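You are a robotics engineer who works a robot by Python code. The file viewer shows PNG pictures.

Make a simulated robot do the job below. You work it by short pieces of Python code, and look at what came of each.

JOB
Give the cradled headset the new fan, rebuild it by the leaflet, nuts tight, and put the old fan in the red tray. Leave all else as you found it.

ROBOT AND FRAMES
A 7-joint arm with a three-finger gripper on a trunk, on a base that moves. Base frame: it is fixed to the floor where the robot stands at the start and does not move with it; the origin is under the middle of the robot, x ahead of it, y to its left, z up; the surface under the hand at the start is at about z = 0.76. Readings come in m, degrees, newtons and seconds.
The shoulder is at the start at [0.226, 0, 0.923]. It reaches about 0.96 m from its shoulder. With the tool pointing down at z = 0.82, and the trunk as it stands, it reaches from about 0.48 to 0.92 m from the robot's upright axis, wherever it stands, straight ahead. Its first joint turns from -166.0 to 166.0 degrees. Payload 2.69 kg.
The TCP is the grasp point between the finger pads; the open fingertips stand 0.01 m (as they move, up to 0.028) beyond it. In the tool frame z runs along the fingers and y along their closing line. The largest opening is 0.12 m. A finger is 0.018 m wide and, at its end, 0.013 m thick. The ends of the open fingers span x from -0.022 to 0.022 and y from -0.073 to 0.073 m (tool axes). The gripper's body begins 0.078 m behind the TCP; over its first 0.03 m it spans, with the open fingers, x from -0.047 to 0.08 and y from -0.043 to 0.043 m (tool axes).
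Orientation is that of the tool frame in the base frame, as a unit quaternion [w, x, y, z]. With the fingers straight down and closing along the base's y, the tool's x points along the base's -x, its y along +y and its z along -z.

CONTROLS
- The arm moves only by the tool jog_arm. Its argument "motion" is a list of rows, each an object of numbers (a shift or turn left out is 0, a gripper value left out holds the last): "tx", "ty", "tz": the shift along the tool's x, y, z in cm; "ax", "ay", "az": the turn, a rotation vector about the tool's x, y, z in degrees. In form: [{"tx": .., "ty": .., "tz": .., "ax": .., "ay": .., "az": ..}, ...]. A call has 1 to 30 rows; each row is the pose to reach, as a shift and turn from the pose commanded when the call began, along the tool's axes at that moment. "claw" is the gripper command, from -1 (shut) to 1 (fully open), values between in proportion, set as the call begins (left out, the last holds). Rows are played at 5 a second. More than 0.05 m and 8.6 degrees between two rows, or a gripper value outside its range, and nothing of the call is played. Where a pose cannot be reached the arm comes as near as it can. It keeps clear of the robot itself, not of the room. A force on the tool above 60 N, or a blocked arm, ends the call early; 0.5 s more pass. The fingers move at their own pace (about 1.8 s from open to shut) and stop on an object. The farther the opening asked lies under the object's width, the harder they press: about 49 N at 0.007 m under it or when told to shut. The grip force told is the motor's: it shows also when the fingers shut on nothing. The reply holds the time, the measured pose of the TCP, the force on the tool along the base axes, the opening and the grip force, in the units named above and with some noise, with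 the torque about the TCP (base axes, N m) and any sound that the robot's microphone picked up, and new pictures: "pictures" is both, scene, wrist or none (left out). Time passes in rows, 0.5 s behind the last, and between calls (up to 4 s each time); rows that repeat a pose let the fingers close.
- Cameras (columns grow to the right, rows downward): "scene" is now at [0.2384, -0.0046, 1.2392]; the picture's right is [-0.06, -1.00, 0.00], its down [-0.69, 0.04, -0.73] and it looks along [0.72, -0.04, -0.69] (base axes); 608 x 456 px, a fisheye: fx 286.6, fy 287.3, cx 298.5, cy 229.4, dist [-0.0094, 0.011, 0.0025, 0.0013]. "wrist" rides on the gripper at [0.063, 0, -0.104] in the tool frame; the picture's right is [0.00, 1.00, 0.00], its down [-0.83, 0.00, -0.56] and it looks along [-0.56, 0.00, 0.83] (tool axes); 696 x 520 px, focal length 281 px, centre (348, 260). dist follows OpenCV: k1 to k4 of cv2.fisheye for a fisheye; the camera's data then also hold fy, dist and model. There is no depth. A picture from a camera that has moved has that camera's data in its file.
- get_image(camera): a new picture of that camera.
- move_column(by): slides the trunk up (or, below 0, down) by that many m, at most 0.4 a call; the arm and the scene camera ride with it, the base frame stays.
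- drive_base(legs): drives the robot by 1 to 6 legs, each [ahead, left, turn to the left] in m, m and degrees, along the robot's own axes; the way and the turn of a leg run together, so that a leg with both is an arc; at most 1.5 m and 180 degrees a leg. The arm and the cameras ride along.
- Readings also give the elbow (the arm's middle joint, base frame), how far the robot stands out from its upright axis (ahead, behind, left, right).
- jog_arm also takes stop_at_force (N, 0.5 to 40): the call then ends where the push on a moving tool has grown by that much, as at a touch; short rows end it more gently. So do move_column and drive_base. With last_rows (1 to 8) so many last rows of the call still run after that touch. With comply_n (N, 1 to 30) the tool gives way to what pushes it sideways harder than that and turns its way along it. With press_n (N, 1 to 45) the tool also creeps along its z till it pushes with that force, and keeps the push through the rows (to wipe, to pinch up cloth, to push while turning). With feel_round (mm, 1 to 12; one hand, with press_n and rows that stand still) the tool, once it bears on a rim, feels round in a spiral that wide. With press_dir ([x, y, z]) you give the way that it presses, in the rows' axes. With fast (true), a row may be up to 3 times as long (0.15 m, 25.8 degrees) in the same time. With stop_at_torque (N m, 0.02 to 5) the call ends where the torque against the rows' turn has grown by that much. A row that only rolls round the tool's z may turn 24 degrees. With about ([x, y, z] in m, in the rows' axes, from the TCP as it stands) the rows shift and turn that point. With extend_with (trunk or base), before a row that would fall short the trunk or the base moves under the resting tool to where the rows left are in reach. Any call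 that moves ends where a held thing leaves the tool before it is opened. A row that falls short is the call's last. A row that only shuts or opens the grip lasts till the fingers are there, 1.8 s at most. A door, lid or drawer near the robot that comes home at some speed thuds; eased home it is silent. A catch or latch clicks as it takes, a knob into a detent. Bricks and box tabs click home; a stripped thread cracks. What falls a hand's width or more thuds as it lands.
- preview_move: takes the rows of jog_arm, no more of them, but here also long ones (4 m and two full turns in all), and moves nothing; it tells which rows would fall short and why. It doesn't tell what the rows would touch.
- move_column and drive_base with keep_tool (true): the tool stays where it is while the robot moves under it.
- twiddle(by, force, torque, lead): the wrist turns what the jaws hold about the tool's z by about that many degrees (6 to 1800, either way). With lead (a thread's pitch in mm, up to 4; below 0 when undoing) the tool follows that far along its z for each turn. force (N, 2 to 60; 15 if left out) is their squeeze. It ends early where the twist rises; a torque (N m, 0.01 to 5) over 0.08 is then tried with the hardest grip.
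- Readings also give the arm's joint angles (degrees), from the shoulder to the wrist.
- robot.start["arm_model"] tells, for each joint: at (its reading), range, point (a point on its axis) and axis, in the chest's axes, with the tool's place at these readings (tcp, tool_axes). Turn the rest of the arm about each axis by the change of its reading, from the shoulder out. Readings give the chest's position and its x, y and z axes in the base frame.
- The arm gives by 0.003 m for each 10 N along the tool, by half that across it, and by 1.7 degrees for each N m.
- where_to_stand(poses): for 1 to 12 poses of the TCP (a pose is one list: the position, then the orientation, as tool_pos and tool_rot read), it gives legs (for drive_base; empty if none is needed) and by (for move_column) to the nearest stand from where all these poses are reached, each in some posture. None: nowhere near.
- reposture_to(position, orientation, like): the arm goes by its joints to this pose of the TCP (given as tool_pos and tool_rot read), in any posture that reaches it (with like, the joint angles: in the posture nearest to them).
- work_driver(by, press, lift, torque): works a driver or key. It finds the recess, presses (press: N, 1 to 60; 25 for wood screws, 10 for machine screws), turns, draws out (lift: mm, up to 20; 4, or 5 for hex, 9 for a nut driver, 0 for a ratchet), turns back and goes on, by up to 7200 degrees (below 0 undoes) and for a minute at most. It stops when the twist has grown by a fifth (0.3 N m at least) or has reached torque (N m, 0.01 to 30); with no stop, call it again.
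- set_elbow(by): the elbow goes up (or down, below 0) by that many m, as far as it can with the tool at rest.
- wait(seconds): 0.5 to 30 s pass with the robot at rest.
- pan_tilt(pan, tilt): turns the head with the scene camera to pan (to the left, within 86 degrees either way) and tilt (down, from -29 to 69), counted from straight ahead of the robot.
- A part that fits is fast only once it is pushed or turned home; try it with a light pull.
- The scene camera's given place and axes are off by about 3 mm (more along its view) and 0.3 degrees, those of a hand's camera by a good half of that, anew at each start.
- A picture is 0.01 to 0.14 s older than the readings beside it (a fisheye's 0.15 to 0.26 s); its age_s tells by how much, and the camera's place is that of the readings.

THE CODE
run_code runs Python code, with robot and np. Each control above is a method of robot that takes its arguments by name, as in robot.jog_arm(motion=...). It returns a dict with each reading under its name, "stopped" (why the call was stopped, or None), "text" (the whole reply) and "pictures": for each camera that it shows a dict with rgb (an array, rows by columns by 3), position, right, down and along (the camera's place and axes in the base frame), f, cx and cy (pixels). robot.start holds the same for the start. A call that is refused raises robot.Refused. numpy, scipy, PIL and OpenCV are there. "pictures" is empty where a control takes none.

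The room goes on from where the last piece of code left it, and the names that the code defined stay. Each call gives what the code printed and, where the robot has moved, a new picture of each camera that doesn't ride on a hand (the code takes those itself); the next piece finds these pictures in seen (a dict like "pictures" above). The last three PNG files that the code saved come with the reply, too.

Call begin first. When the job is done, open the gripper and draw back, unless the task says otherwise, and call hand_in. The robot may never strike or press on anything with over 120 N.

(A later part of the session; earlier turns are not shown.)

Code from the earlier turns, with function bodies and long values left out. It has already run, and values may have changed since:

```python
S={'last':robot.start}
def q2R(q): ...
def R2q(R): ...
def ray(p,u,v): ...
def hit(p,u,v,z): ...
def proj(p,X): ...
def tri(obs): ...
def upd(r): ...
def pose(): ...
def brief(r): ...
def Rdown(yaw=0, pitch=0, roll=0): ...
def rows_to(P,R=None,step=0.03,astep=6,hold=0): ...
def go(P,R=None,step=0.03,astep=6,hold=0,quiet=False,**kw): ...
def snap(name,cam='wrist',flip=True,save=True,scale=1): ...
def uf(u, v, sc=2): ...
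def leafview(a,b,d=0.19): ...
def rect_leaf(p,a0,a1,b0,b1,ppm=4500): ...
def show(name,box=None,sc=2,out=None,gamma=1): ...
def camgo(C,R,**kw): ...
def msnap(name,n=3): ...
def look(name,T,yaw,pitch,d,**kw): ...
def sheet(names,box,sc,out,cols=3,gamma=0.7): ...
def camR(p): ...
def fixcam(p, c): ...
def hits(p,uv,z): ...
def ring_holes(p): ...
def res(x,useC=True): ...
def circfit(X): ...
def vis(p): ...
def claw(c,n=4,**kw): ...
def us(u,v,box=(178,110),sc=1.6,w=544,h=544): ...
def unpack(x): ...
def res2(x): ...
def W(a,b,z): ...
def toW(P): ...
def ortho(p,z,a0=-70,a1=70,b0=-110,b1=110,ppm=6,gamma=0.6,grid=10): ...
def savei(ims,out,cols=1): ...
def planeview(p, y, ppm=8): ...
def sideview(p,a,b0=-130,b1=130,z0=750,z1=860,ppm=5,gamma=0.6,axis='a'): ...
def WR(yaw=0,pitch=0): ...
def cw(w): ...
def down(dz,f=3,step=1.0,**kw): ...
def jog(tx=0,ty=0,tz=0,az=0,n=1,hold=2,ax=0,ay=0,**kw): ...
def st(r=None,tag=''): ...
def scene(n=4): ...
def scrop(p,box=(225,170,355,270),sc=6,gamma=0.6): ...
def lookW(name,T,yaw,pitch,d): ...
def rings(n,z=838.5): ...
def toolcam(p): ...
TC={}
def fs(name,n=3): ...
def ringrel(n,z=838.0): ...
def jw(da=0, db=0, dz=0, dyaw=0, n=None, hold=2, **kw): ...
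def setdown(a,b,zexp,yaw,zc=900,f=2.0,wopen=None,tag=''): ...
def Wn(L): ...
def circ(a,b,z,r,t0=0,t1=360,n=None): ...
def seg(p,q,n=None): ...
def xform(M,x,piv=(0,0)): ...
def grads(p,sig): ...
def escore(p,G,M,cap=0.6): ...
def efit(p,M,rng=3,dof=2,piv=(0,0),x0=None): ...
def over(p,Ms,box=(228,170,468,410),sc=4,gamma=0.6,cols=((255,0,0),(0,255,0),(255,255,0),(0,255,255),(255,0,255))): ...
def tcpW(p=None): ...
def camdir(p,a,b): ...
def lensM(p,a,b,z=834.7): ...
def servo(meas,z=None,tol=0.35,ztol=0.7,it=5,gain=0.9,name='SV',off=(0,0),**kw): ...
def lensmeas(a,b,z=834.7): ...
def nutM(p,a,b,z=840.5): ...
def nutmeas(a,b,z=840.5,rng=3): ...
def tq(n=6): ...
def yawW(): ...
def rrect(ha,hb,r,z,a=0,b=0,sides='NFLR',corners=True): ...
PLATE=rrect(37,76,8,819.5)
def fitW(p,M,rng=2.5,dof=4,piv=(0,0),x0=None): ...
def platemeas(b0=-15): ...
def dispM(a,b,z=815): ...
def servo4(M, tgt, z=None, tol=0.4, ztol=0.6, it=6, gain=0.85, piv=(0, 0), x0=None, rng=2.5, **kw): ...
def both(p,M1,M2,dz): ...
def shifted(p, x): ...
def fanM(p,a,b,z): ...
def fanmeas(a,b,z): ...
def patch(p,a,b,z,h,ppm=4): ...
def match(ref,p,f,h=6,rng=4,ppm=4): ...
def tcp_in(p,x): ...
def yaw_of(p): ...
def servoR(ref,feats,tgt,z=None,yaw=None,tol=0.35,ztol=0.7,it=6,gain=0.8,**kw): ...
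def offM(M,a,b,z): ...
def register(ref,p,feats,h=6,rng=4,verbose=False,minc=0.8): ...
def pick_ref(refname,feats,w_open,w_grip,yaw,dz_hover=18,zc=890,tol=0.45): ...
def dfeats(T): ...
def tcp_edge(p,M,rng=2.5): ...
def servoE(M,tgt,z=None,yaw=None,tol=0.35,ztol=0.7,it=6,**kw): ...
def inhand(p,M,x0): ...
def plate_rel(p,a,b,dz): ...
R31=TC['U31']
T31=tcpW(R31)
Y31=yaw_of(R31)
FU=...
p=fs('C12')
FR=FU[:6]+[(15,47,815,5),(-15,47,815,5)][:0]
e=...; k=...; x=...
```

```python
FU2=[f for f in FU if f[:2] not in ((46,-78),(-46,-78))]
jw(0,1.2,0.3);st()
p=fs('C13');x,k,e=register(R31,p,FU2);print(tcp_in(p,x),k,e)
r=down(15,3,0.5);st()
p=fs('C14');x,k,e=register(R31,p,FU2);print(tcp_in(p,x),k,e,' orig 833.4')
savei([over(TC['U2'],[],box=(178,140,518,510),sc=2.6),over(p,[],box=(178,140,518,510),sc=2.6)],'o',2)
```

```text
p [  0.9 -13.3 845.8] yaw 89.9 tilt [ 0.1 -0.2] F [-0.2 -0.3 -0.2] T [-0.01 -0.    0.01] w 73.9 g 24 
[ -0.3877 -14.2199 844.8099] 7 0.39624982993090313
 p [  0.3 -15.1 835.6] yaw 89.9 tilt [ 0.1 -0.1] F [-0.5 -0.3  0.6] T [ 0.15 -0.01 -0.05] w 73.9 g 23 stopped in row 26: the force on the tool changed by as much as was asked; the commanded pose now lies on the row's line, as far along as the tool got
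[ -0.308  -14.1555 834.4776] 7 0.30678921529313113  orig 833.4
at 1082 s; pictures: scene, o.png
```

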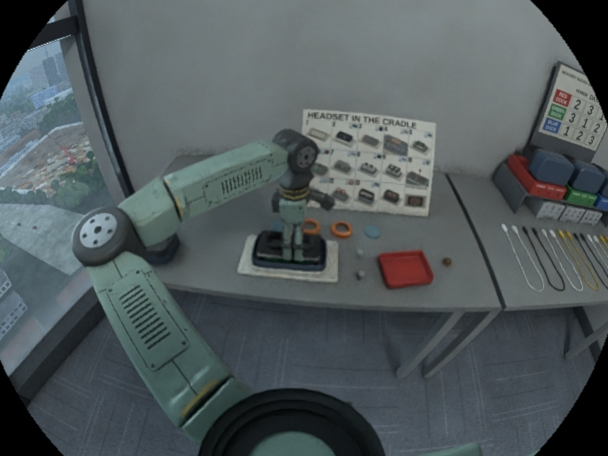

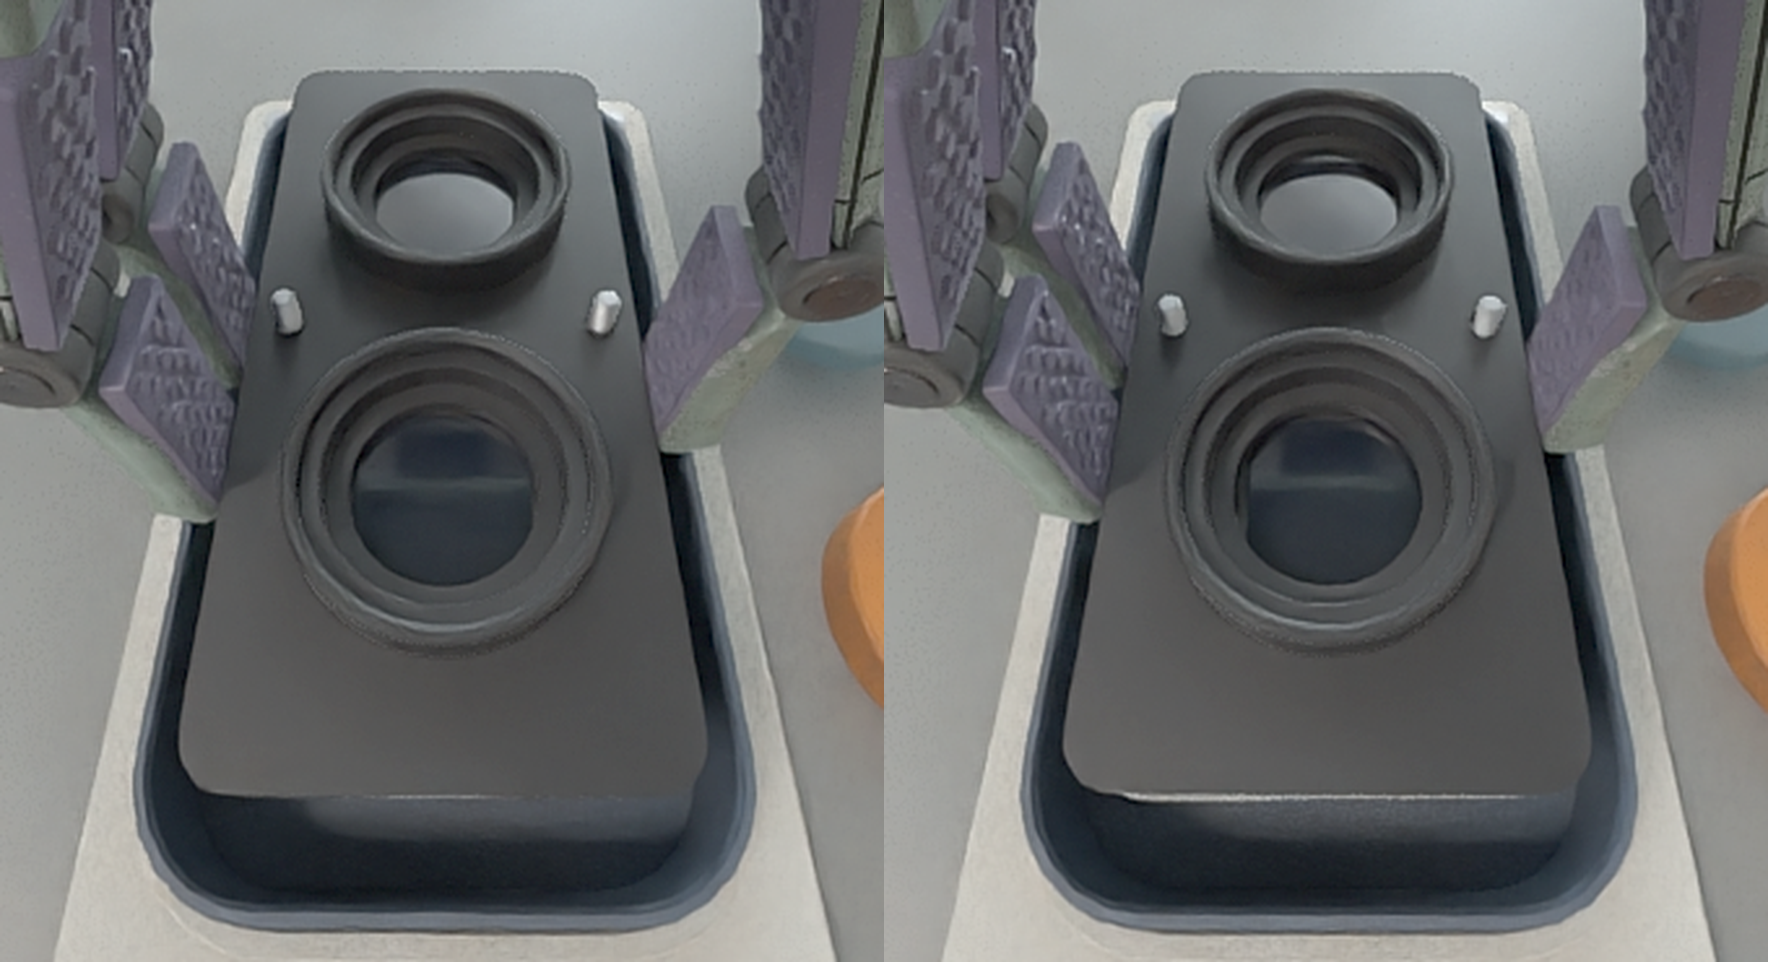

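```python
claw(cw(90),5);st()
p=fs('C15');print(plate_rel(p,0,0,0),plate_rel(TC['C14'],0,0,0))
jog(tz=-55,n=6,hold=0)
claw(1,2)
lookW('Q5',W(0,0,820),90,0,0.175)
go(W(-30,0,895),WR(45),quiet=True)
lookW('Q6',W(0,0,820),0,0,0.175)
go(W(-80,0,850),WR(0,28),quiet=True,hold=1);fs('Q7')
sheet(['Q4','Q7'],(218,185,478,315),6,'sh',cols=1,gamma=0.55)
```

```text
p [  0.4 -15.6 835.6] yaw 89.9 tilt [ 0.1 -0.1] F [-0.1 -0.2  0.1] T [ 0.    0.   -0.03] w 90.5 g 0 
(array([-14.6541,   0.2379,  15.6411]), np.float64(-0.06239444411380646), np.float64(2.356447780968083)) (array([-14.764 ,   0.0448,  15.631 ]), np.float64(0.010344220109416824), np.float64(2.350416140479675))
at 1094 s; pictures: scene, sh.png
```

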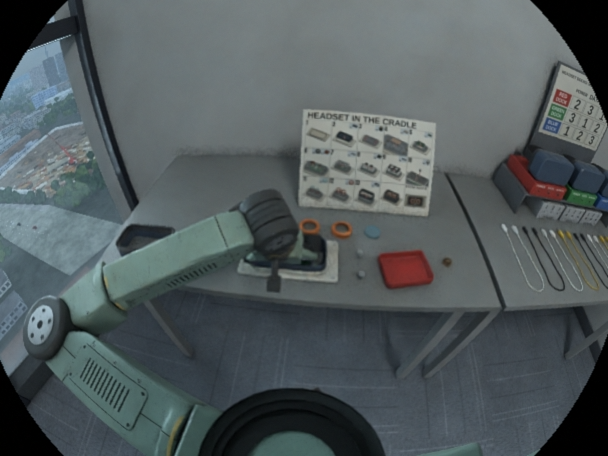

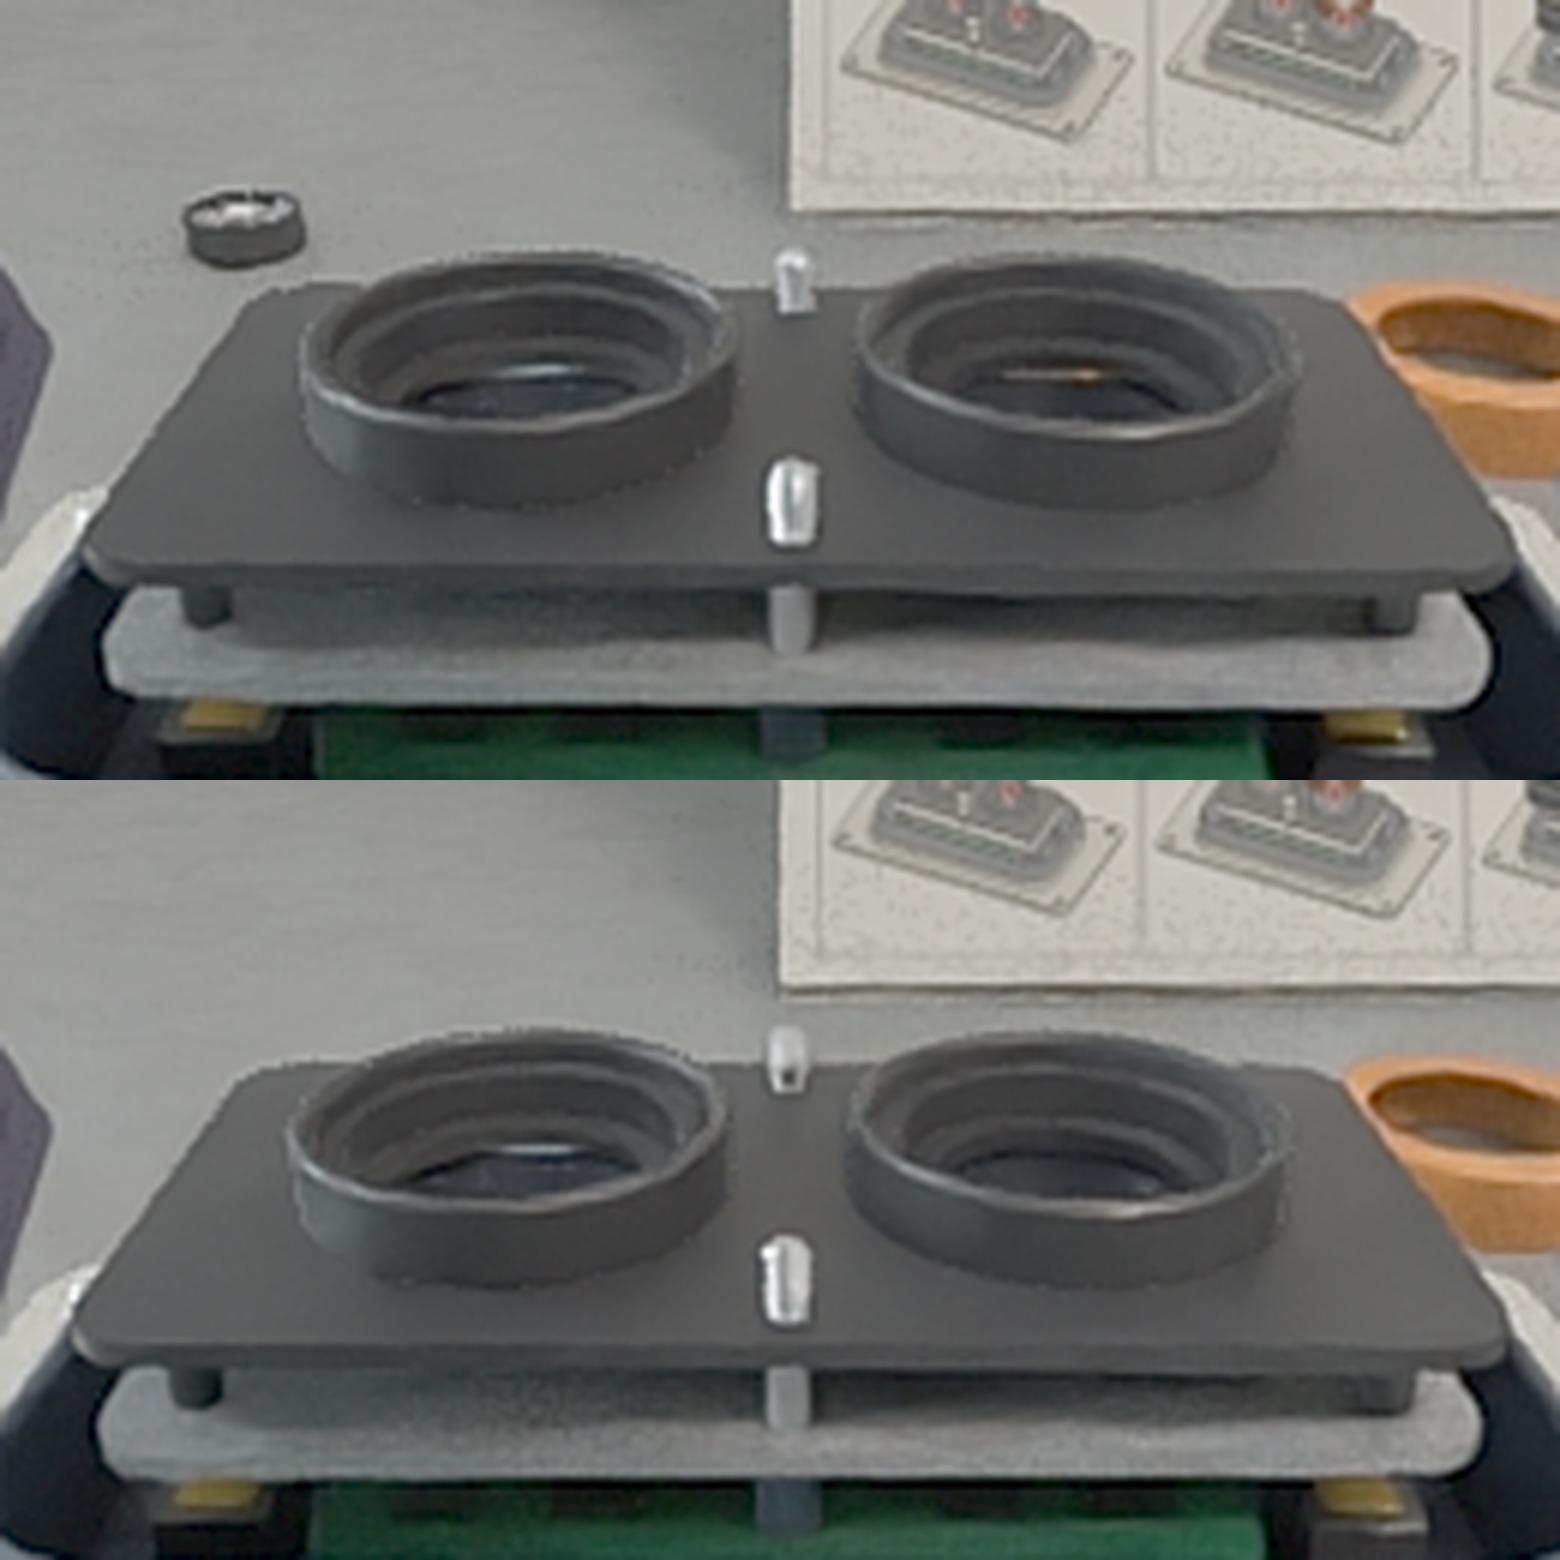

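```python
SHP={}
for n in ('Q5','Q6'):
    x,s=fitW(TC[n],PLATE,rng=3);print(n,x,s);SHP[n]=shifted(TC[n],x)
savei([ortho(SHP[n],827.3,a-6,a+6,-6,6,ppm=30,gamma=0.8,grid=2) for a in (30,-30) for n in ('Q5','Q6')],'o2',4)
go(W(-60,-60,900),WR(40,10),quiet=True,claw=cw(30))
def pick_nut(a,b):
    go(W(a,b,885),WR(90),quiet=True,claw=cw(30))
    go(W(a,b,818),WR(90),quiet=True,step=0.015,hold=2)
    servo(nutmeas(a,b,783.5,rng=4),None,tol=0.7,it=3,off=(-0.3,0))
    jw(0,0,801-tcpW()[2],stop_at_force=3)
    p=servo(nutmeas(a,b,783.5,rng=4),801,tol=0.55,ztol=1.2,it=4,stop_at_force=3,off=(-0.3,0),gain=0.7)
    im=over(p,[S['fit']],box=(268,210,428,370),sc=4)
    claw(cw(11),6);st()
    return im
im=pick_nut(-45.1,-180.7)
p=fs('N10');NG=tcpW()
savei([im,over(p,[],box=(268,210,428,370),sc=4),over(TC['P1'],[],box=(268,210,428,370),sc=4)],'o',3)
```

```text
Q5 [ 0.1934  1.0249 -0.1608  0.8061] 2.6557778861193717
Q6 [-1.0318 -0.0999  0.0703  0.8109] 2.4350671193762894
  rel [ 0.04 -0.94] z 816.7 F [-0.1 -0.   0.4]
  rel [-0.13  0.16] z 816.8 F [-0.4  0.  -0.4]
  rel [ 0.18 -1.  ] z 802.0 F [-0.1 -0.3  0.1]
  rel [-0.36  0.22] z 802.1 F [-0.  0. -0.]
 p [ -45.7 -182.2  802.1] yaw 89.9 tilt [0.2 0. ] F [ 0.1 -0.1 -0. ] T [-0.02 -0.01  0.02] w 14.4 g 18
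at 1107 s; pictures: scene, o2.png, o.png
```

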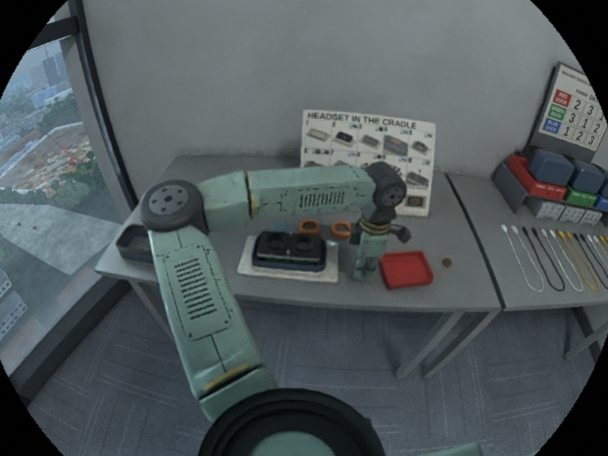

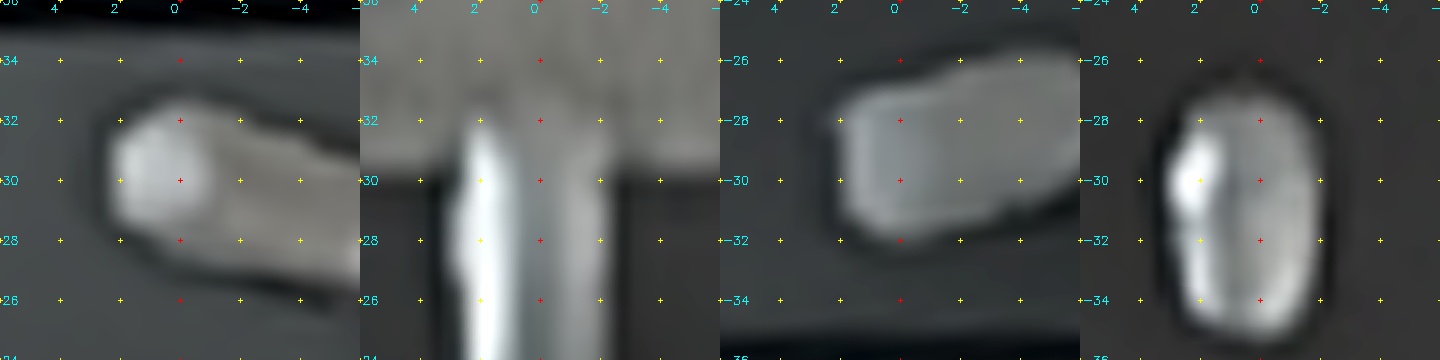

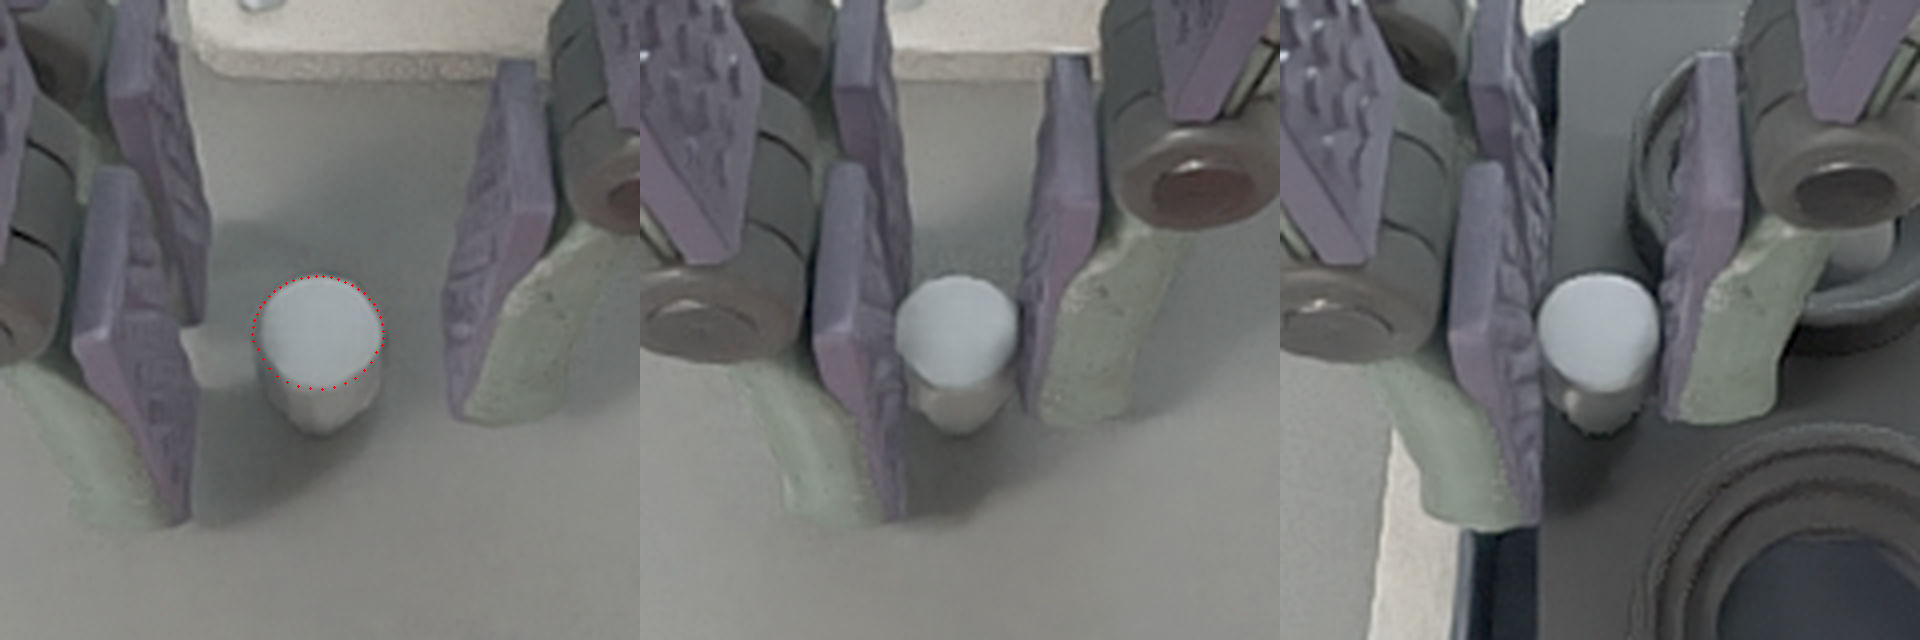

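```python
print('P1',tcp_edge(TC['P1'],PLATE,3))
jog(tz=-10,n=3,hold=0);jog(tz=-85,n=7,hold=0)
go(W(-30,-60,895),WR(180),quiet=True,step=0.02,astep=8)
go(W(-30,0,890),WR(270),quiet=True,step=0.02,astep=8)
go(W(-30,0,878),WR(270),quiet=True,step=0.01,hold=2);st();print(S['last']['joint angles'])
PB=np.r_[PLATE,circ(0,32.7,829,25.5),circ(0,-32.7,829,25.5)]
tgt=np.array([-29.5-0.55,0.4])
p=servoE(PLATE,tgt,872,None,it=6,tol=0.4,ztol=1.2,stop_at_force=3)
t,y,s=tcp_edge(p,PLATE,3);x,_=fitW(p,PLATE,rng=3)
savei([over(p,[S['fit'],xform(circ(-29.5,0.4,819.5,2.5),x)],box=(248,160,528,480),sc=4)],'o')
```

```text
P1 (array([-29.1883,  -1.0474, 859.1246]), np.float64(90.46024256383964), np.float64(2.0104107626117504))
 p [-30.    0.2 877.2] yaw -90.1 tilt [-0.1 -0.1] F [ 0.3 -0.2  0. ] T [-0.    0.03  0.  ] w 14.4 g 18 
[-55.6, 107.8, 85.7, 108.6, 71.7, 88.3, -133.9]
  rel [ 0.27 -1.29] z 877.8 dyaw 0.00 s 2.15 F [-0.3 -0.2 -0.1]
  rel [ 0.15 -0.37] z 872.4 dyaw 0.00 s 2.15 F [-0.3  0.2 -0.2]
at 1118 s; pictures: scene, o.png
```

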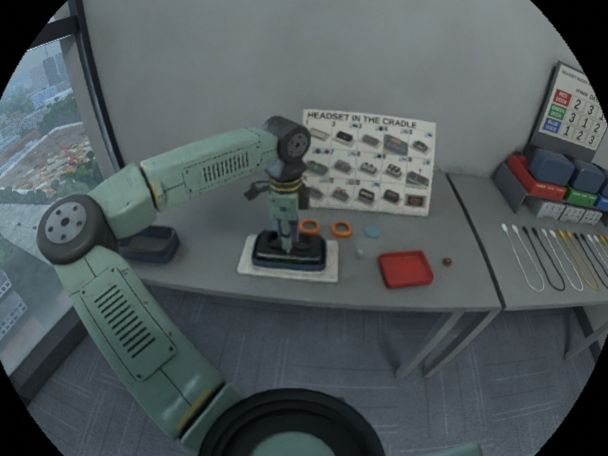

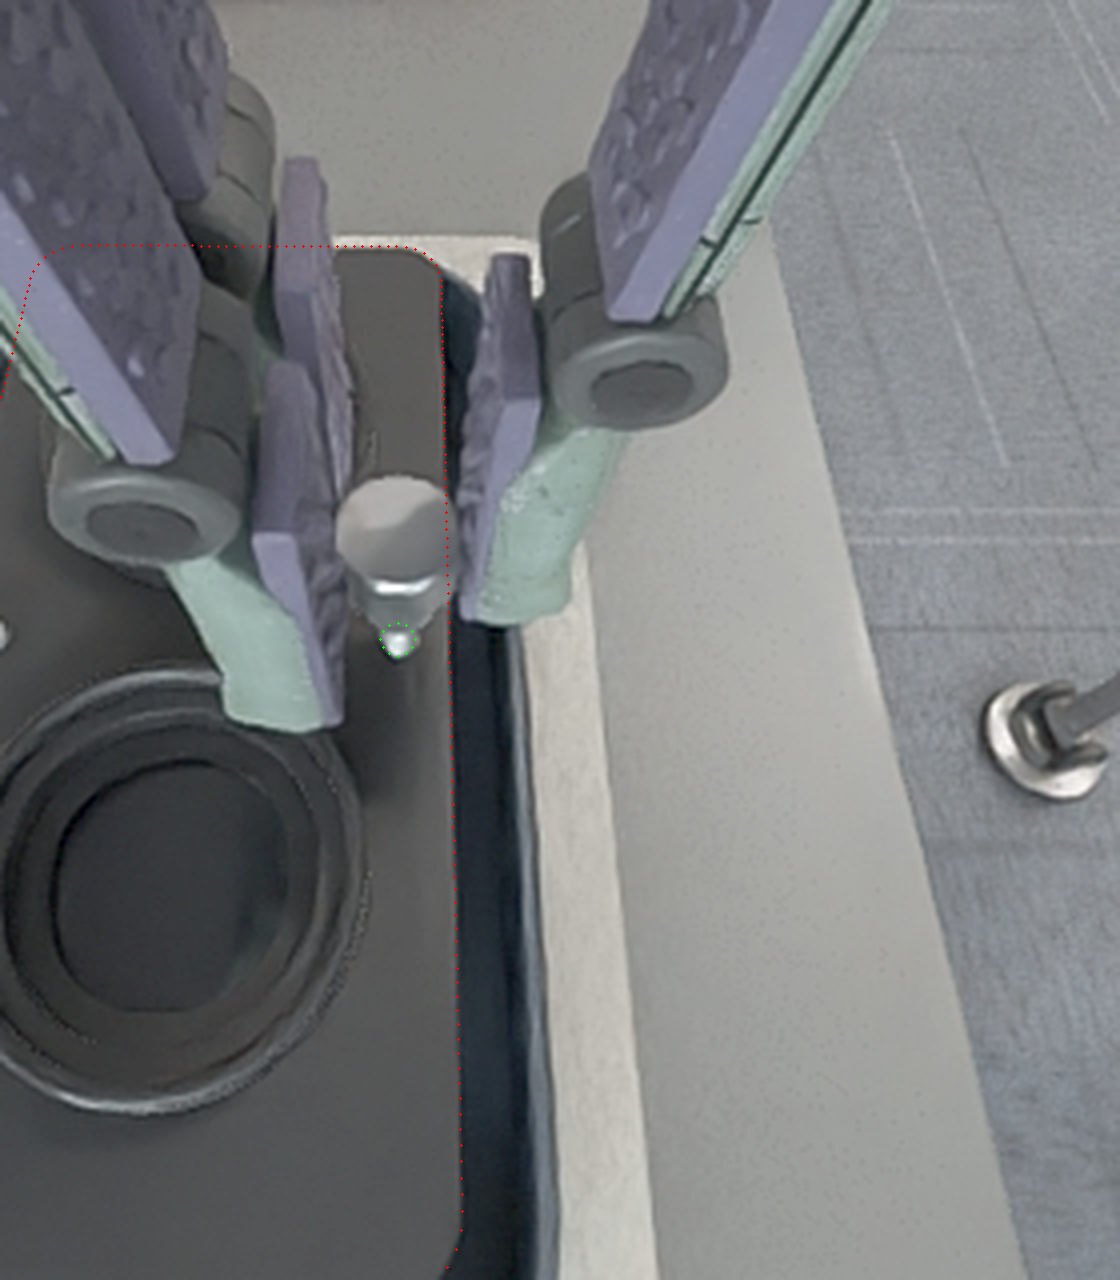

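```python
r=down(13,2.5,0.45);st()
p=fs('N11');print(tcp_edge(p,PLATE,3))
savei([over(p,[],box=(278,240,418,360),sc=6)],'o')
```

```text
p [-30.1  -0.1 863. ] yaw -90.1 tilt [-0.   0.2] F [-0.   0.2 -0.3] T [ 0.03 -0.08 -0.04] w 14.4 g 17 stopped in row 25: the force on the tool changed by as much as was asked; the commanded pose now lies on the row's line, as far along as the tool got
(array([-30.3188,   1.2774, 863.1077]), np.float64(-90.090455810169), np.float64(2.0270929674390428))
at 1124 s; pictures: scene, o.png
```

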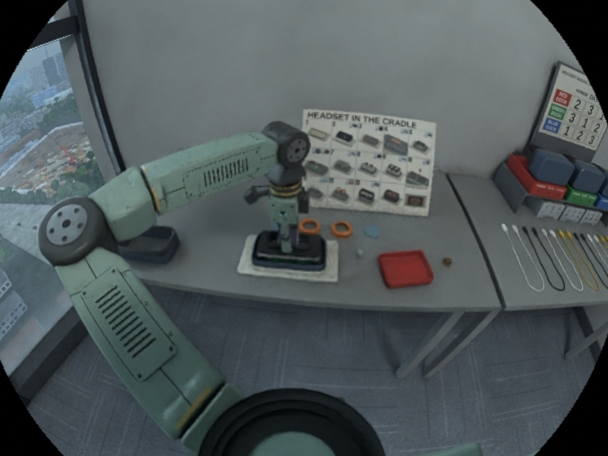

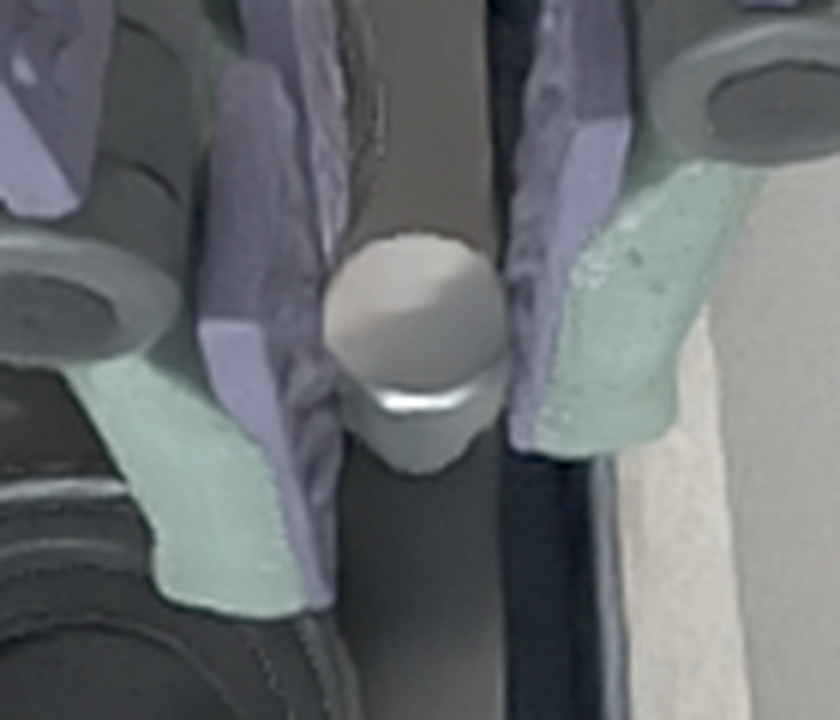

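```python
jog(tz=0.9,hold=2);st()
r=jog(az=240,tz=0.55,n=20,hold=2,stop_at_torque=0.12);st()
r=jog(tz=-1.6,n=2,hold=4);st()
p=fs('N12');print(tcp_edge(p,PLATE,3))
```

```text
p [-30.2  -0.5 863. ] yaw -90.1 tilt [-0.   0.2] F [0.  1.1 3.1] T [ 0.05 -0.05  0.01] w 14.4 g 17 
 p [-30.2  -0.5 862.4] yaw 29.8 tilt [-0.2 -0.2] F [ 2.5 -0.2  3. ] T [-0.   -0.06 -0.03] w 14.4 g 18 
 p [-30.5  -0.3 862.5] yaw 29.8 tilt [-0.1 -0.3] F [ 3.4 -1.4 -1.6] T [-0.06 -0.13  0.  ] w 14.4 g 18 
(array([-29.0625,  -0.9327, 860.6106]), np.float64(29.878895406300053), np.float64(1.8253769870516154))
at 1131 s; pictures: scene
```

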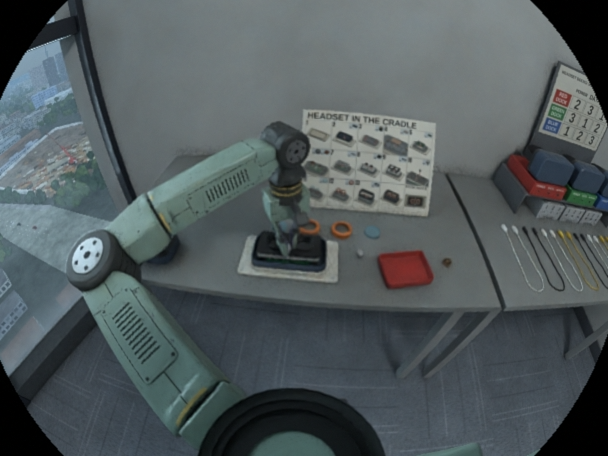

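```python
jw(0.4,-0.1,-0.6);st()
r=upd(robot.twiddle(by=900,force=15,lead=0.8));st()
p=fs('N13');print(tcp_edge(p,PLATE,3),S['last']['joint angles'])
savei([over(p,[],box=(268,210,428,370),sc=5)],'o')
```

```text
p [-30.2  -0.4 862.4] yaw 30.0 tilt [-0.4 -0. ] F [ 1.7 -0.   0.2] T [ 0.   -0.01 -0.05] w 14.4 g 18 
 p [-29.6  -0.9 859.4] yaw 28.7 tilt [0.6 0.3] F [-0.1 -0.  -0. ] T [-0.01  0.02  0.01] w 21.9 g 0 fingers rolled: 900.0 strokes: 6
(array([-29.1183,  -1.6891, 858.3005]), np.float64(29.298847754900084), np.float64(1.8086338555056942)) [-54.8, 98.9, 82.3, 110.0, 79.5, 93.9, 104.5]
at 1185 s; pictures: scene, o.png
```

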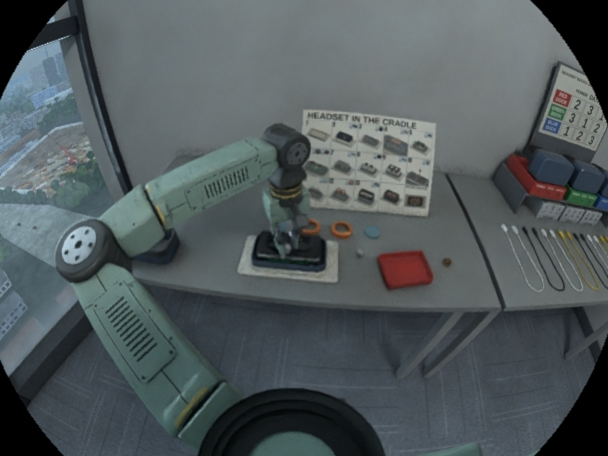

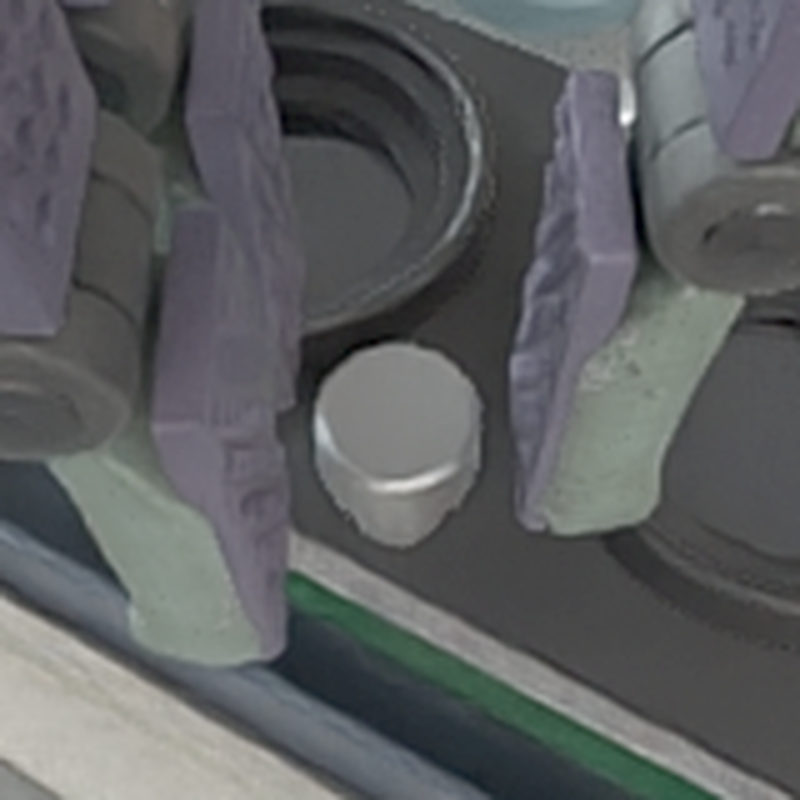

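```python
r=upd(robot.twiddle(by=720,force=15,lead=0.8));st()
p=fs('N14');print(tcp_edge(p,PLATE,3),S['last']['joint angles'])
savei([over(p,[],box=(268,210,428,370),sc=5)],'o')
```

```text
p [-29.3   0.1 856.9] yaw 73.4 tilt [1.  0.4] F [-0.3  0.  -0.2] T [-0.06 -0.02 -0.01] w 22.1 g 0 fingers rolled: 407.0 strokes: 6 stopped: it turns too hard, or the strokes slip, at about 0.23 N m
(array([-29.7195,  -1.0875, 856.502 ]), np.float64(73.0753331246761), np.float64(1.7705133055455662)) [-55.4, 102.8, 85.3, 110.3, 77.3, 89.5, 60.6]
at 1231 s; pictures: scene, o.png
```

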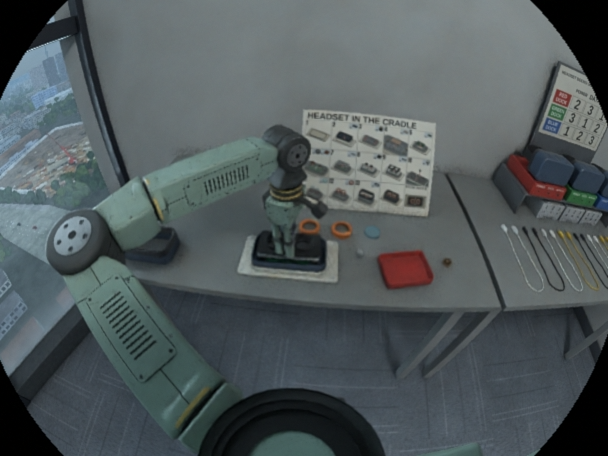

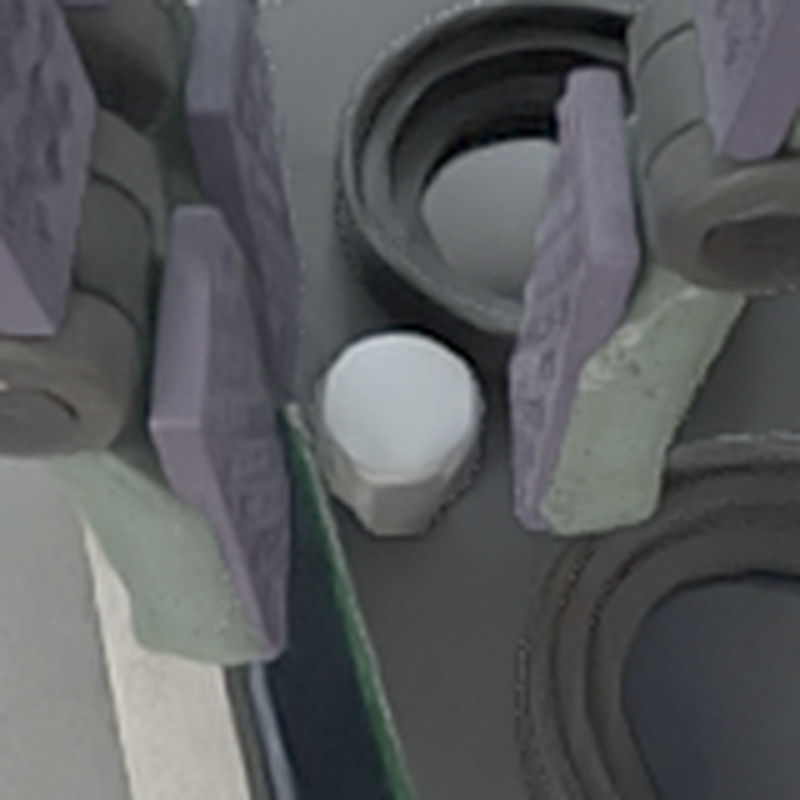

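```python
go(np.array(S['last']['tool_pos'])+[0,0,0.0015],WR(yawW()),quiet=True,hold=2);st()
p=servo(nutmeas(-29.5,0),None,tol=0.6,it=3,off=(-0.3,0.1),gain=0.7)
claw(cw(9.5),6);st()
for i in range(8):
    r=jw(dyaw=-0.6,hold=0);st()
    if r['wrist_torque'][2]>0.12: break
print(tq(4))
claw(cw(30),5);st()
jog(tz=-40,n=5,hold=0)
```

```text
p [-28.6  -0.5 858.3] yaw 73.2 tilt [-0.1 -0.2] F [-0.7  0.1  0.4] T [-0.03  0.    0.01] w 22.1 g 0 
  rel [0.12 0.63] z 858.2 F [ 0.2  0.2 -0.2]
  rel [0.11 0.67] z 858.2 F [-0.1  0.2 -0.1]
  rel [0.12 0.49] z 858.2 F [0.4 0.1 0.1]
 p [-29.3   0.5 858. ] yaw 73.2 tilt [ 0.1 -0.2] F [ 0.8  0.1 -0.1] T [-0.04 -0.02  0.01] w 15.1 g 27 
 p [-29.3   0.4 858. ] yaw 72.7 tilt [ 0.1 -0.2] F [ 0.3 -0.8  0.8] T [-0.02  0.03  0.04] w 15.1 g 27 
 p [-29.3   0.4 858. ] yaw 72.5 tilt [ 0.1 -0.2] F [-0.2 -0.3  0.6] T [0.02 0.   0.03] w 15.1 g 27 
 p [-29.3   0.4 858. ] yaw 72.0 tilt [ 0.1 -0.1] F [ 0.6  0.1 -0.3] T [0.02 0.   0.04] w 14.9 g 27 
 p [-29.4   0.2 858. ] yaw 71.1 tilt [-0.  -0.2] F [ 0.6 -1.8 -0.7] T [-0.01 -0.    0.04] w 14.9 g 27 
 p [-29.4   0.2 858. ] yaw 70.4 tilt [-0.1 -0.2] F [-0.   0.7  0.4] T [-0.01  0.02  0.06] w 14.9 g 26 
 p [-29.3   0.5 858. ] yaw 69.9 tilt [-0.1 -0.4] F [-0.1 -1.  -0.6] T [-0.01  0.02  0.06] w 14.9 g 26 
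 p [-29.3   0.3 858. ] yaw 69.4 tilt [-0.1 -0.1] F [ 0.7 -0.7 -0.1] T [0.01 0.01 0.07] w 14.9 g 26 
 p [-29.3   0.4 858. ] yaw 68.7 tilt [-0.  -0.2] F [ 0.2 -1.4  0.1] T [-0.06 -0.03  0.02] w 14.9 g 25 
0.035
 p [-29.3   0.4 858. ] yaw 68.6 tilt [-0.  -0.3] F [-0.1 -0.2  0.2] T [0.03 0.02 0.03] w 29.9 g 0
at 1245 s; pictures: scene
```

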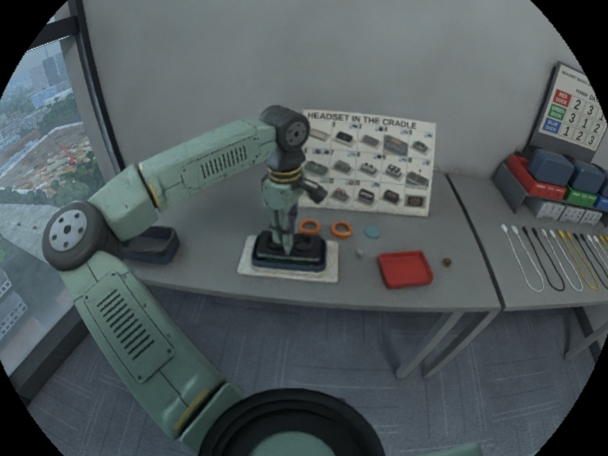

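```python
go(W(-29.5,0,872),WR(170),quiet=True,astep=8,hold=2)
servo(nutmeas(-29.5,0),None,tol=0.7,it=2,off=(0,0),gain=0.7)
jw(0,0,859-tcpW()[2],stop_at_force=4)
p=servo(nutmeas(-29.5,0),None,tol=0.5,it=4,off=(-0.05,-0.35),gain=0.7)
print(tcp_edge(p,rrect(37,76,8,819.5),3))
claw(cw(11),6);st()
for T_ in (0.06,0.1,0.14,0.18):
    y0=yawW();r=jog(az=30,n=20,hold=0,stop_at_torque=T_);st(tag='T=%.2f turned %.1f'%(T_,(y0-yawW())%360))
    if not r['stopped']: break
```

```text
rel [ 0.28 -0.49] z 871.0 F [ 0.2  0.  -0.3]
  rel [ 0.06 -0.25] z 859.2 F [-0.1 -0.   0.2]
(array([-27.2704,  -0.5218, 858.6592]), np.float64(169.89613783103323), np.float64(2.0137656562079114))
 p [-29.3  -0.3 859.2] yaw 170.1 tilt [0.  0.3] F [-0.1  0.   0.1] T [-0.02 -0.01  0.06] w 15.2 g 19 
T=0.06 turned 5.5 p [-29.5  -0.3 859.2] yaw 164.7 tilt [0.  0.5] F [-0.2  0.7 -0.7] T [ 0.01  0.   -0.06] w 15.2 g 19 stopped in row 5: the torque grew by the amount asked; the commanded pose is now the measured one
T=0.10 turned 2.3 p [-29.6  -0.3 859.1] yaw 162.4 tilt [-0.1  0.5] F [-0.5 -0.1 -0.2] T [ 0.04 -0.01 -0.05] w 14.7 g 18 stopped in row 3: the torque grew by the amount asked; the commanded pose is now the measured one
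T=0.14 turned 17.6 p [-29.7  -0.1 859.1] yaw 144.8 tilt [0.  0.6] F [ 0.8 -0.1  0.4] T [-0.    0.02 -0.04] w 14.5 g 17 stopped in row 13: the torque grew by the amount asked; the commanded pose is now the measured one
T=0.18 turned 29.9 p [-29.4  -0.1 859.2] yaw 114.9 tilt [0.  0.5] F [-0.9  0.3 -0.8] T [-0.03 -0.01  0.06] w 14.5 g 17
at 1266 s; pictures: scene
```

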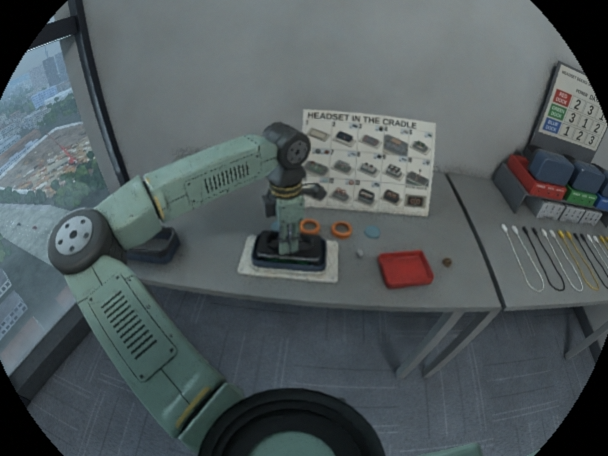

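```python
def nutcrop(n,sc=12): return over(TC[n],[],box=(322,268,374,328),sc=sc,gamma=0.6)
claw(cw(30),5);fs('NT0',8)
claw(cw(11),6);st()
r=jog(az=20,n=14,hold=0);st()
claw(cw(30),5);jog(az=-20,n=3,hold=2);st();fs('NT1',8)
savei([nutcrop('NT0'),nutcrop('NT1')],'o',2)
```

```text
p [-30.5   0.6 861.6] yaw 114.9 tilt [0.  0.5] F [-0.1 -0.1  0.1] T [-0.    0.02  0.  ] w 14.5 g 18 
 p [-29.8  -0.  859.6] yaw 95.1 tilt [0.3 0.6] F [-0.4 -0.9  0.4] T [-0.04  0.03  0.1 ] w 14.9 g 19 
 p [-29.    0.5 860.8] yaw 115.1 tilt [0.1 0.6] F [-0.2 -0.6 -0.1] T [-0.01  0.02 -0.03] w 29.7 g 0
at 1277 s; pictures: scene, o.png
```

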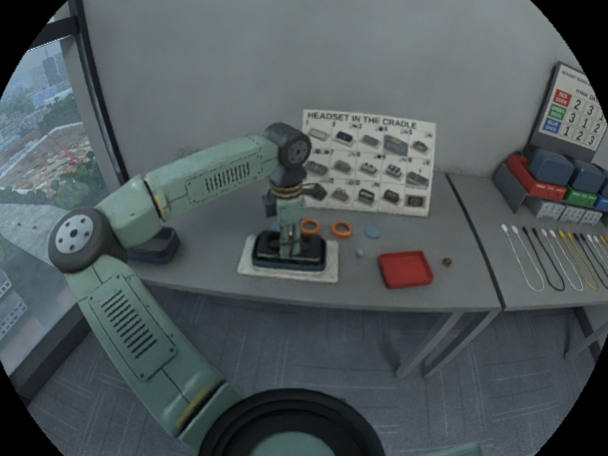

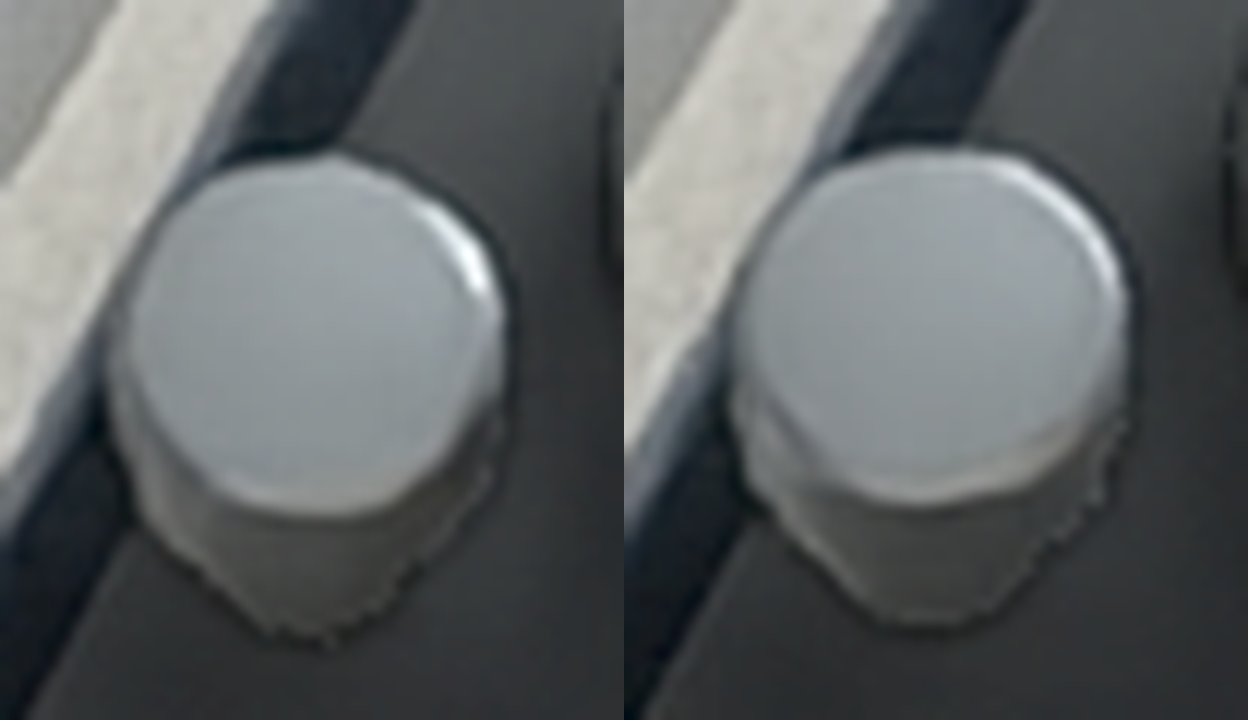

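```python
jw(0,0,-1.2);claw(cw(8),6);st()
def profile(step,n):
    v=[]
    for i in range(n):
        r=jw(dyaw=step,hold=0);v.append(r['wrist_torque'][2])
        if 'heard' in r['text']: st()
    return np.array(v)
b0=tq(8)
v1=profile(1.5,8);v2=profile(-1.5,8)
print('bias',b0,'undo',v1,v1.mean(),'tighten',v2,v2.mean());st()
```

```text
p [-29.5   0.5 858.5] yaw 114.9 tilt [0.  0.8] F [ 0.2 -0.1  0.2] T [ 0.    0.   -0.01] w 14.5 g 36 
bias -0.003750000000000001 undo [-0.12 -0.12 -0.12 -0.14 -0.14 -0.2  -0.1  -0.13] -0.13375 tighten [0.13 0.12 0.14 0.13 0.18 0.16 0.12 0.18] 0.145
 p [-28.4   0.5 859.8] yaw 115.4 tilt [-0.   0.4] F [ 0.8 -2.8  0. ] T [-0.09 -0.06  0.18] w 14.5 g 36
at 1290 s; pictures: scene
```

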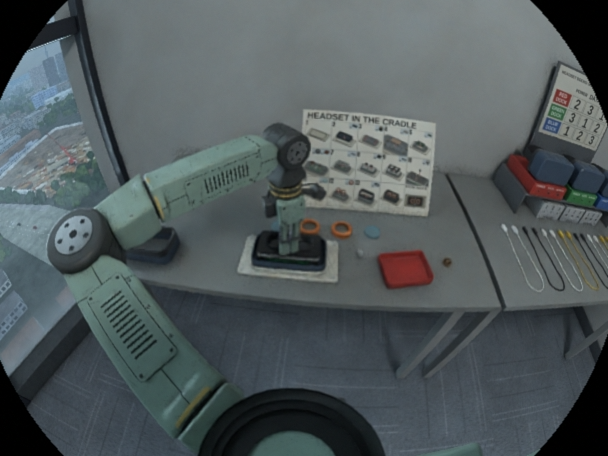

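```python
claw(cw(30),5);st()
jog(tz=-40,n=5,hold=0)
im=pick_nut(25.1,-180.4)
p=fs('N20')
jog(tz=-10,n=3,hold=0);jog(tz=-85,n=7,hold=0)
go(W(30,-60,895),WR(180),quiet=True,step=0.02,astep=8)
go(W(30,0,892),WR(270),quiet=True,step=0.02,astep=8)
go(W(30,0,878),WR(270),quiet=True,step=0.01,hold=2);st();print(S['last']['joint angles'])
tgt=np.array([30.1-0.55,0.4])
p=servoE(PLATE,tgt,872,None,it=6,tol=0.45,ztol=1.2,stop_at_force=3)
x,_=fitW(p,PLATE,rng=3)
savei([im,over(p,[S['fit'],xform(circ(30.1,0.3,819.5,2.5),x)],box=(248,200,448,400),sc=5)],'o',2)
```

```text
p [-28.    1.3 860. ] yaw 114.8 tilt [0.1 0.7] F [ 0.1 -0.6 -0.3] T [ 0.02  0.   -0.01] w 30.4 g 0 
  rel [-0.68 -0.65] z 817.5 F [ 0.  -0.3 -0.2]
  rel [-0.19 -0.5 ] z 800.5 F [ 0.1 -0.2 -0.1]
 p [  23.5 -181.3  800.5] yaw 90.3 tilt [ 0.3 -0.4] F [0.1 0.1 0. ] T [ 0.03  0.01 -0.03] w 14.9 g 18 
 p [ 28.2  -0.2 877.7] yaw -90.2 tilt [0.1 0.1] F [ 0.   0.3 -0.1] T [0.03 0.02 0.02] w 14.9 g 17 
[-47.5, 110.0, 91.8, 96.1, 70.3, 86.1, -128.1]
  rel [ 0.48 -0.39] z 878.7 dyaw 0.00 s 2.08 F [-0.1 -0.6 -0. ]
  rel [ 0.56 -0.41] z 873.1 dyaw 0.00 s 2.12 F [-0.2 -0.4 -0.2]
  rel [-0.43 -0.48] z 873.1 dyaw 0.00 s 2.15 F [-0.1 -0.4  0. ]
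  rel [0.27 0.49] z 873.3 dyaw 0.00 s 2.11 F [ 0.3 -0.1 -0.1]
  rel [ 0.57 -0.47] z 871.9 dyaw 0.00 s 2.07 F [-0.1 -0.1  0. ]
  rel [ 0.56 -0.44] z 872.1 dyaw 0.00 s 2.08 F [ 0.2 -0.  -0.2]
at 1318 s; pictures: scene, o.png
```

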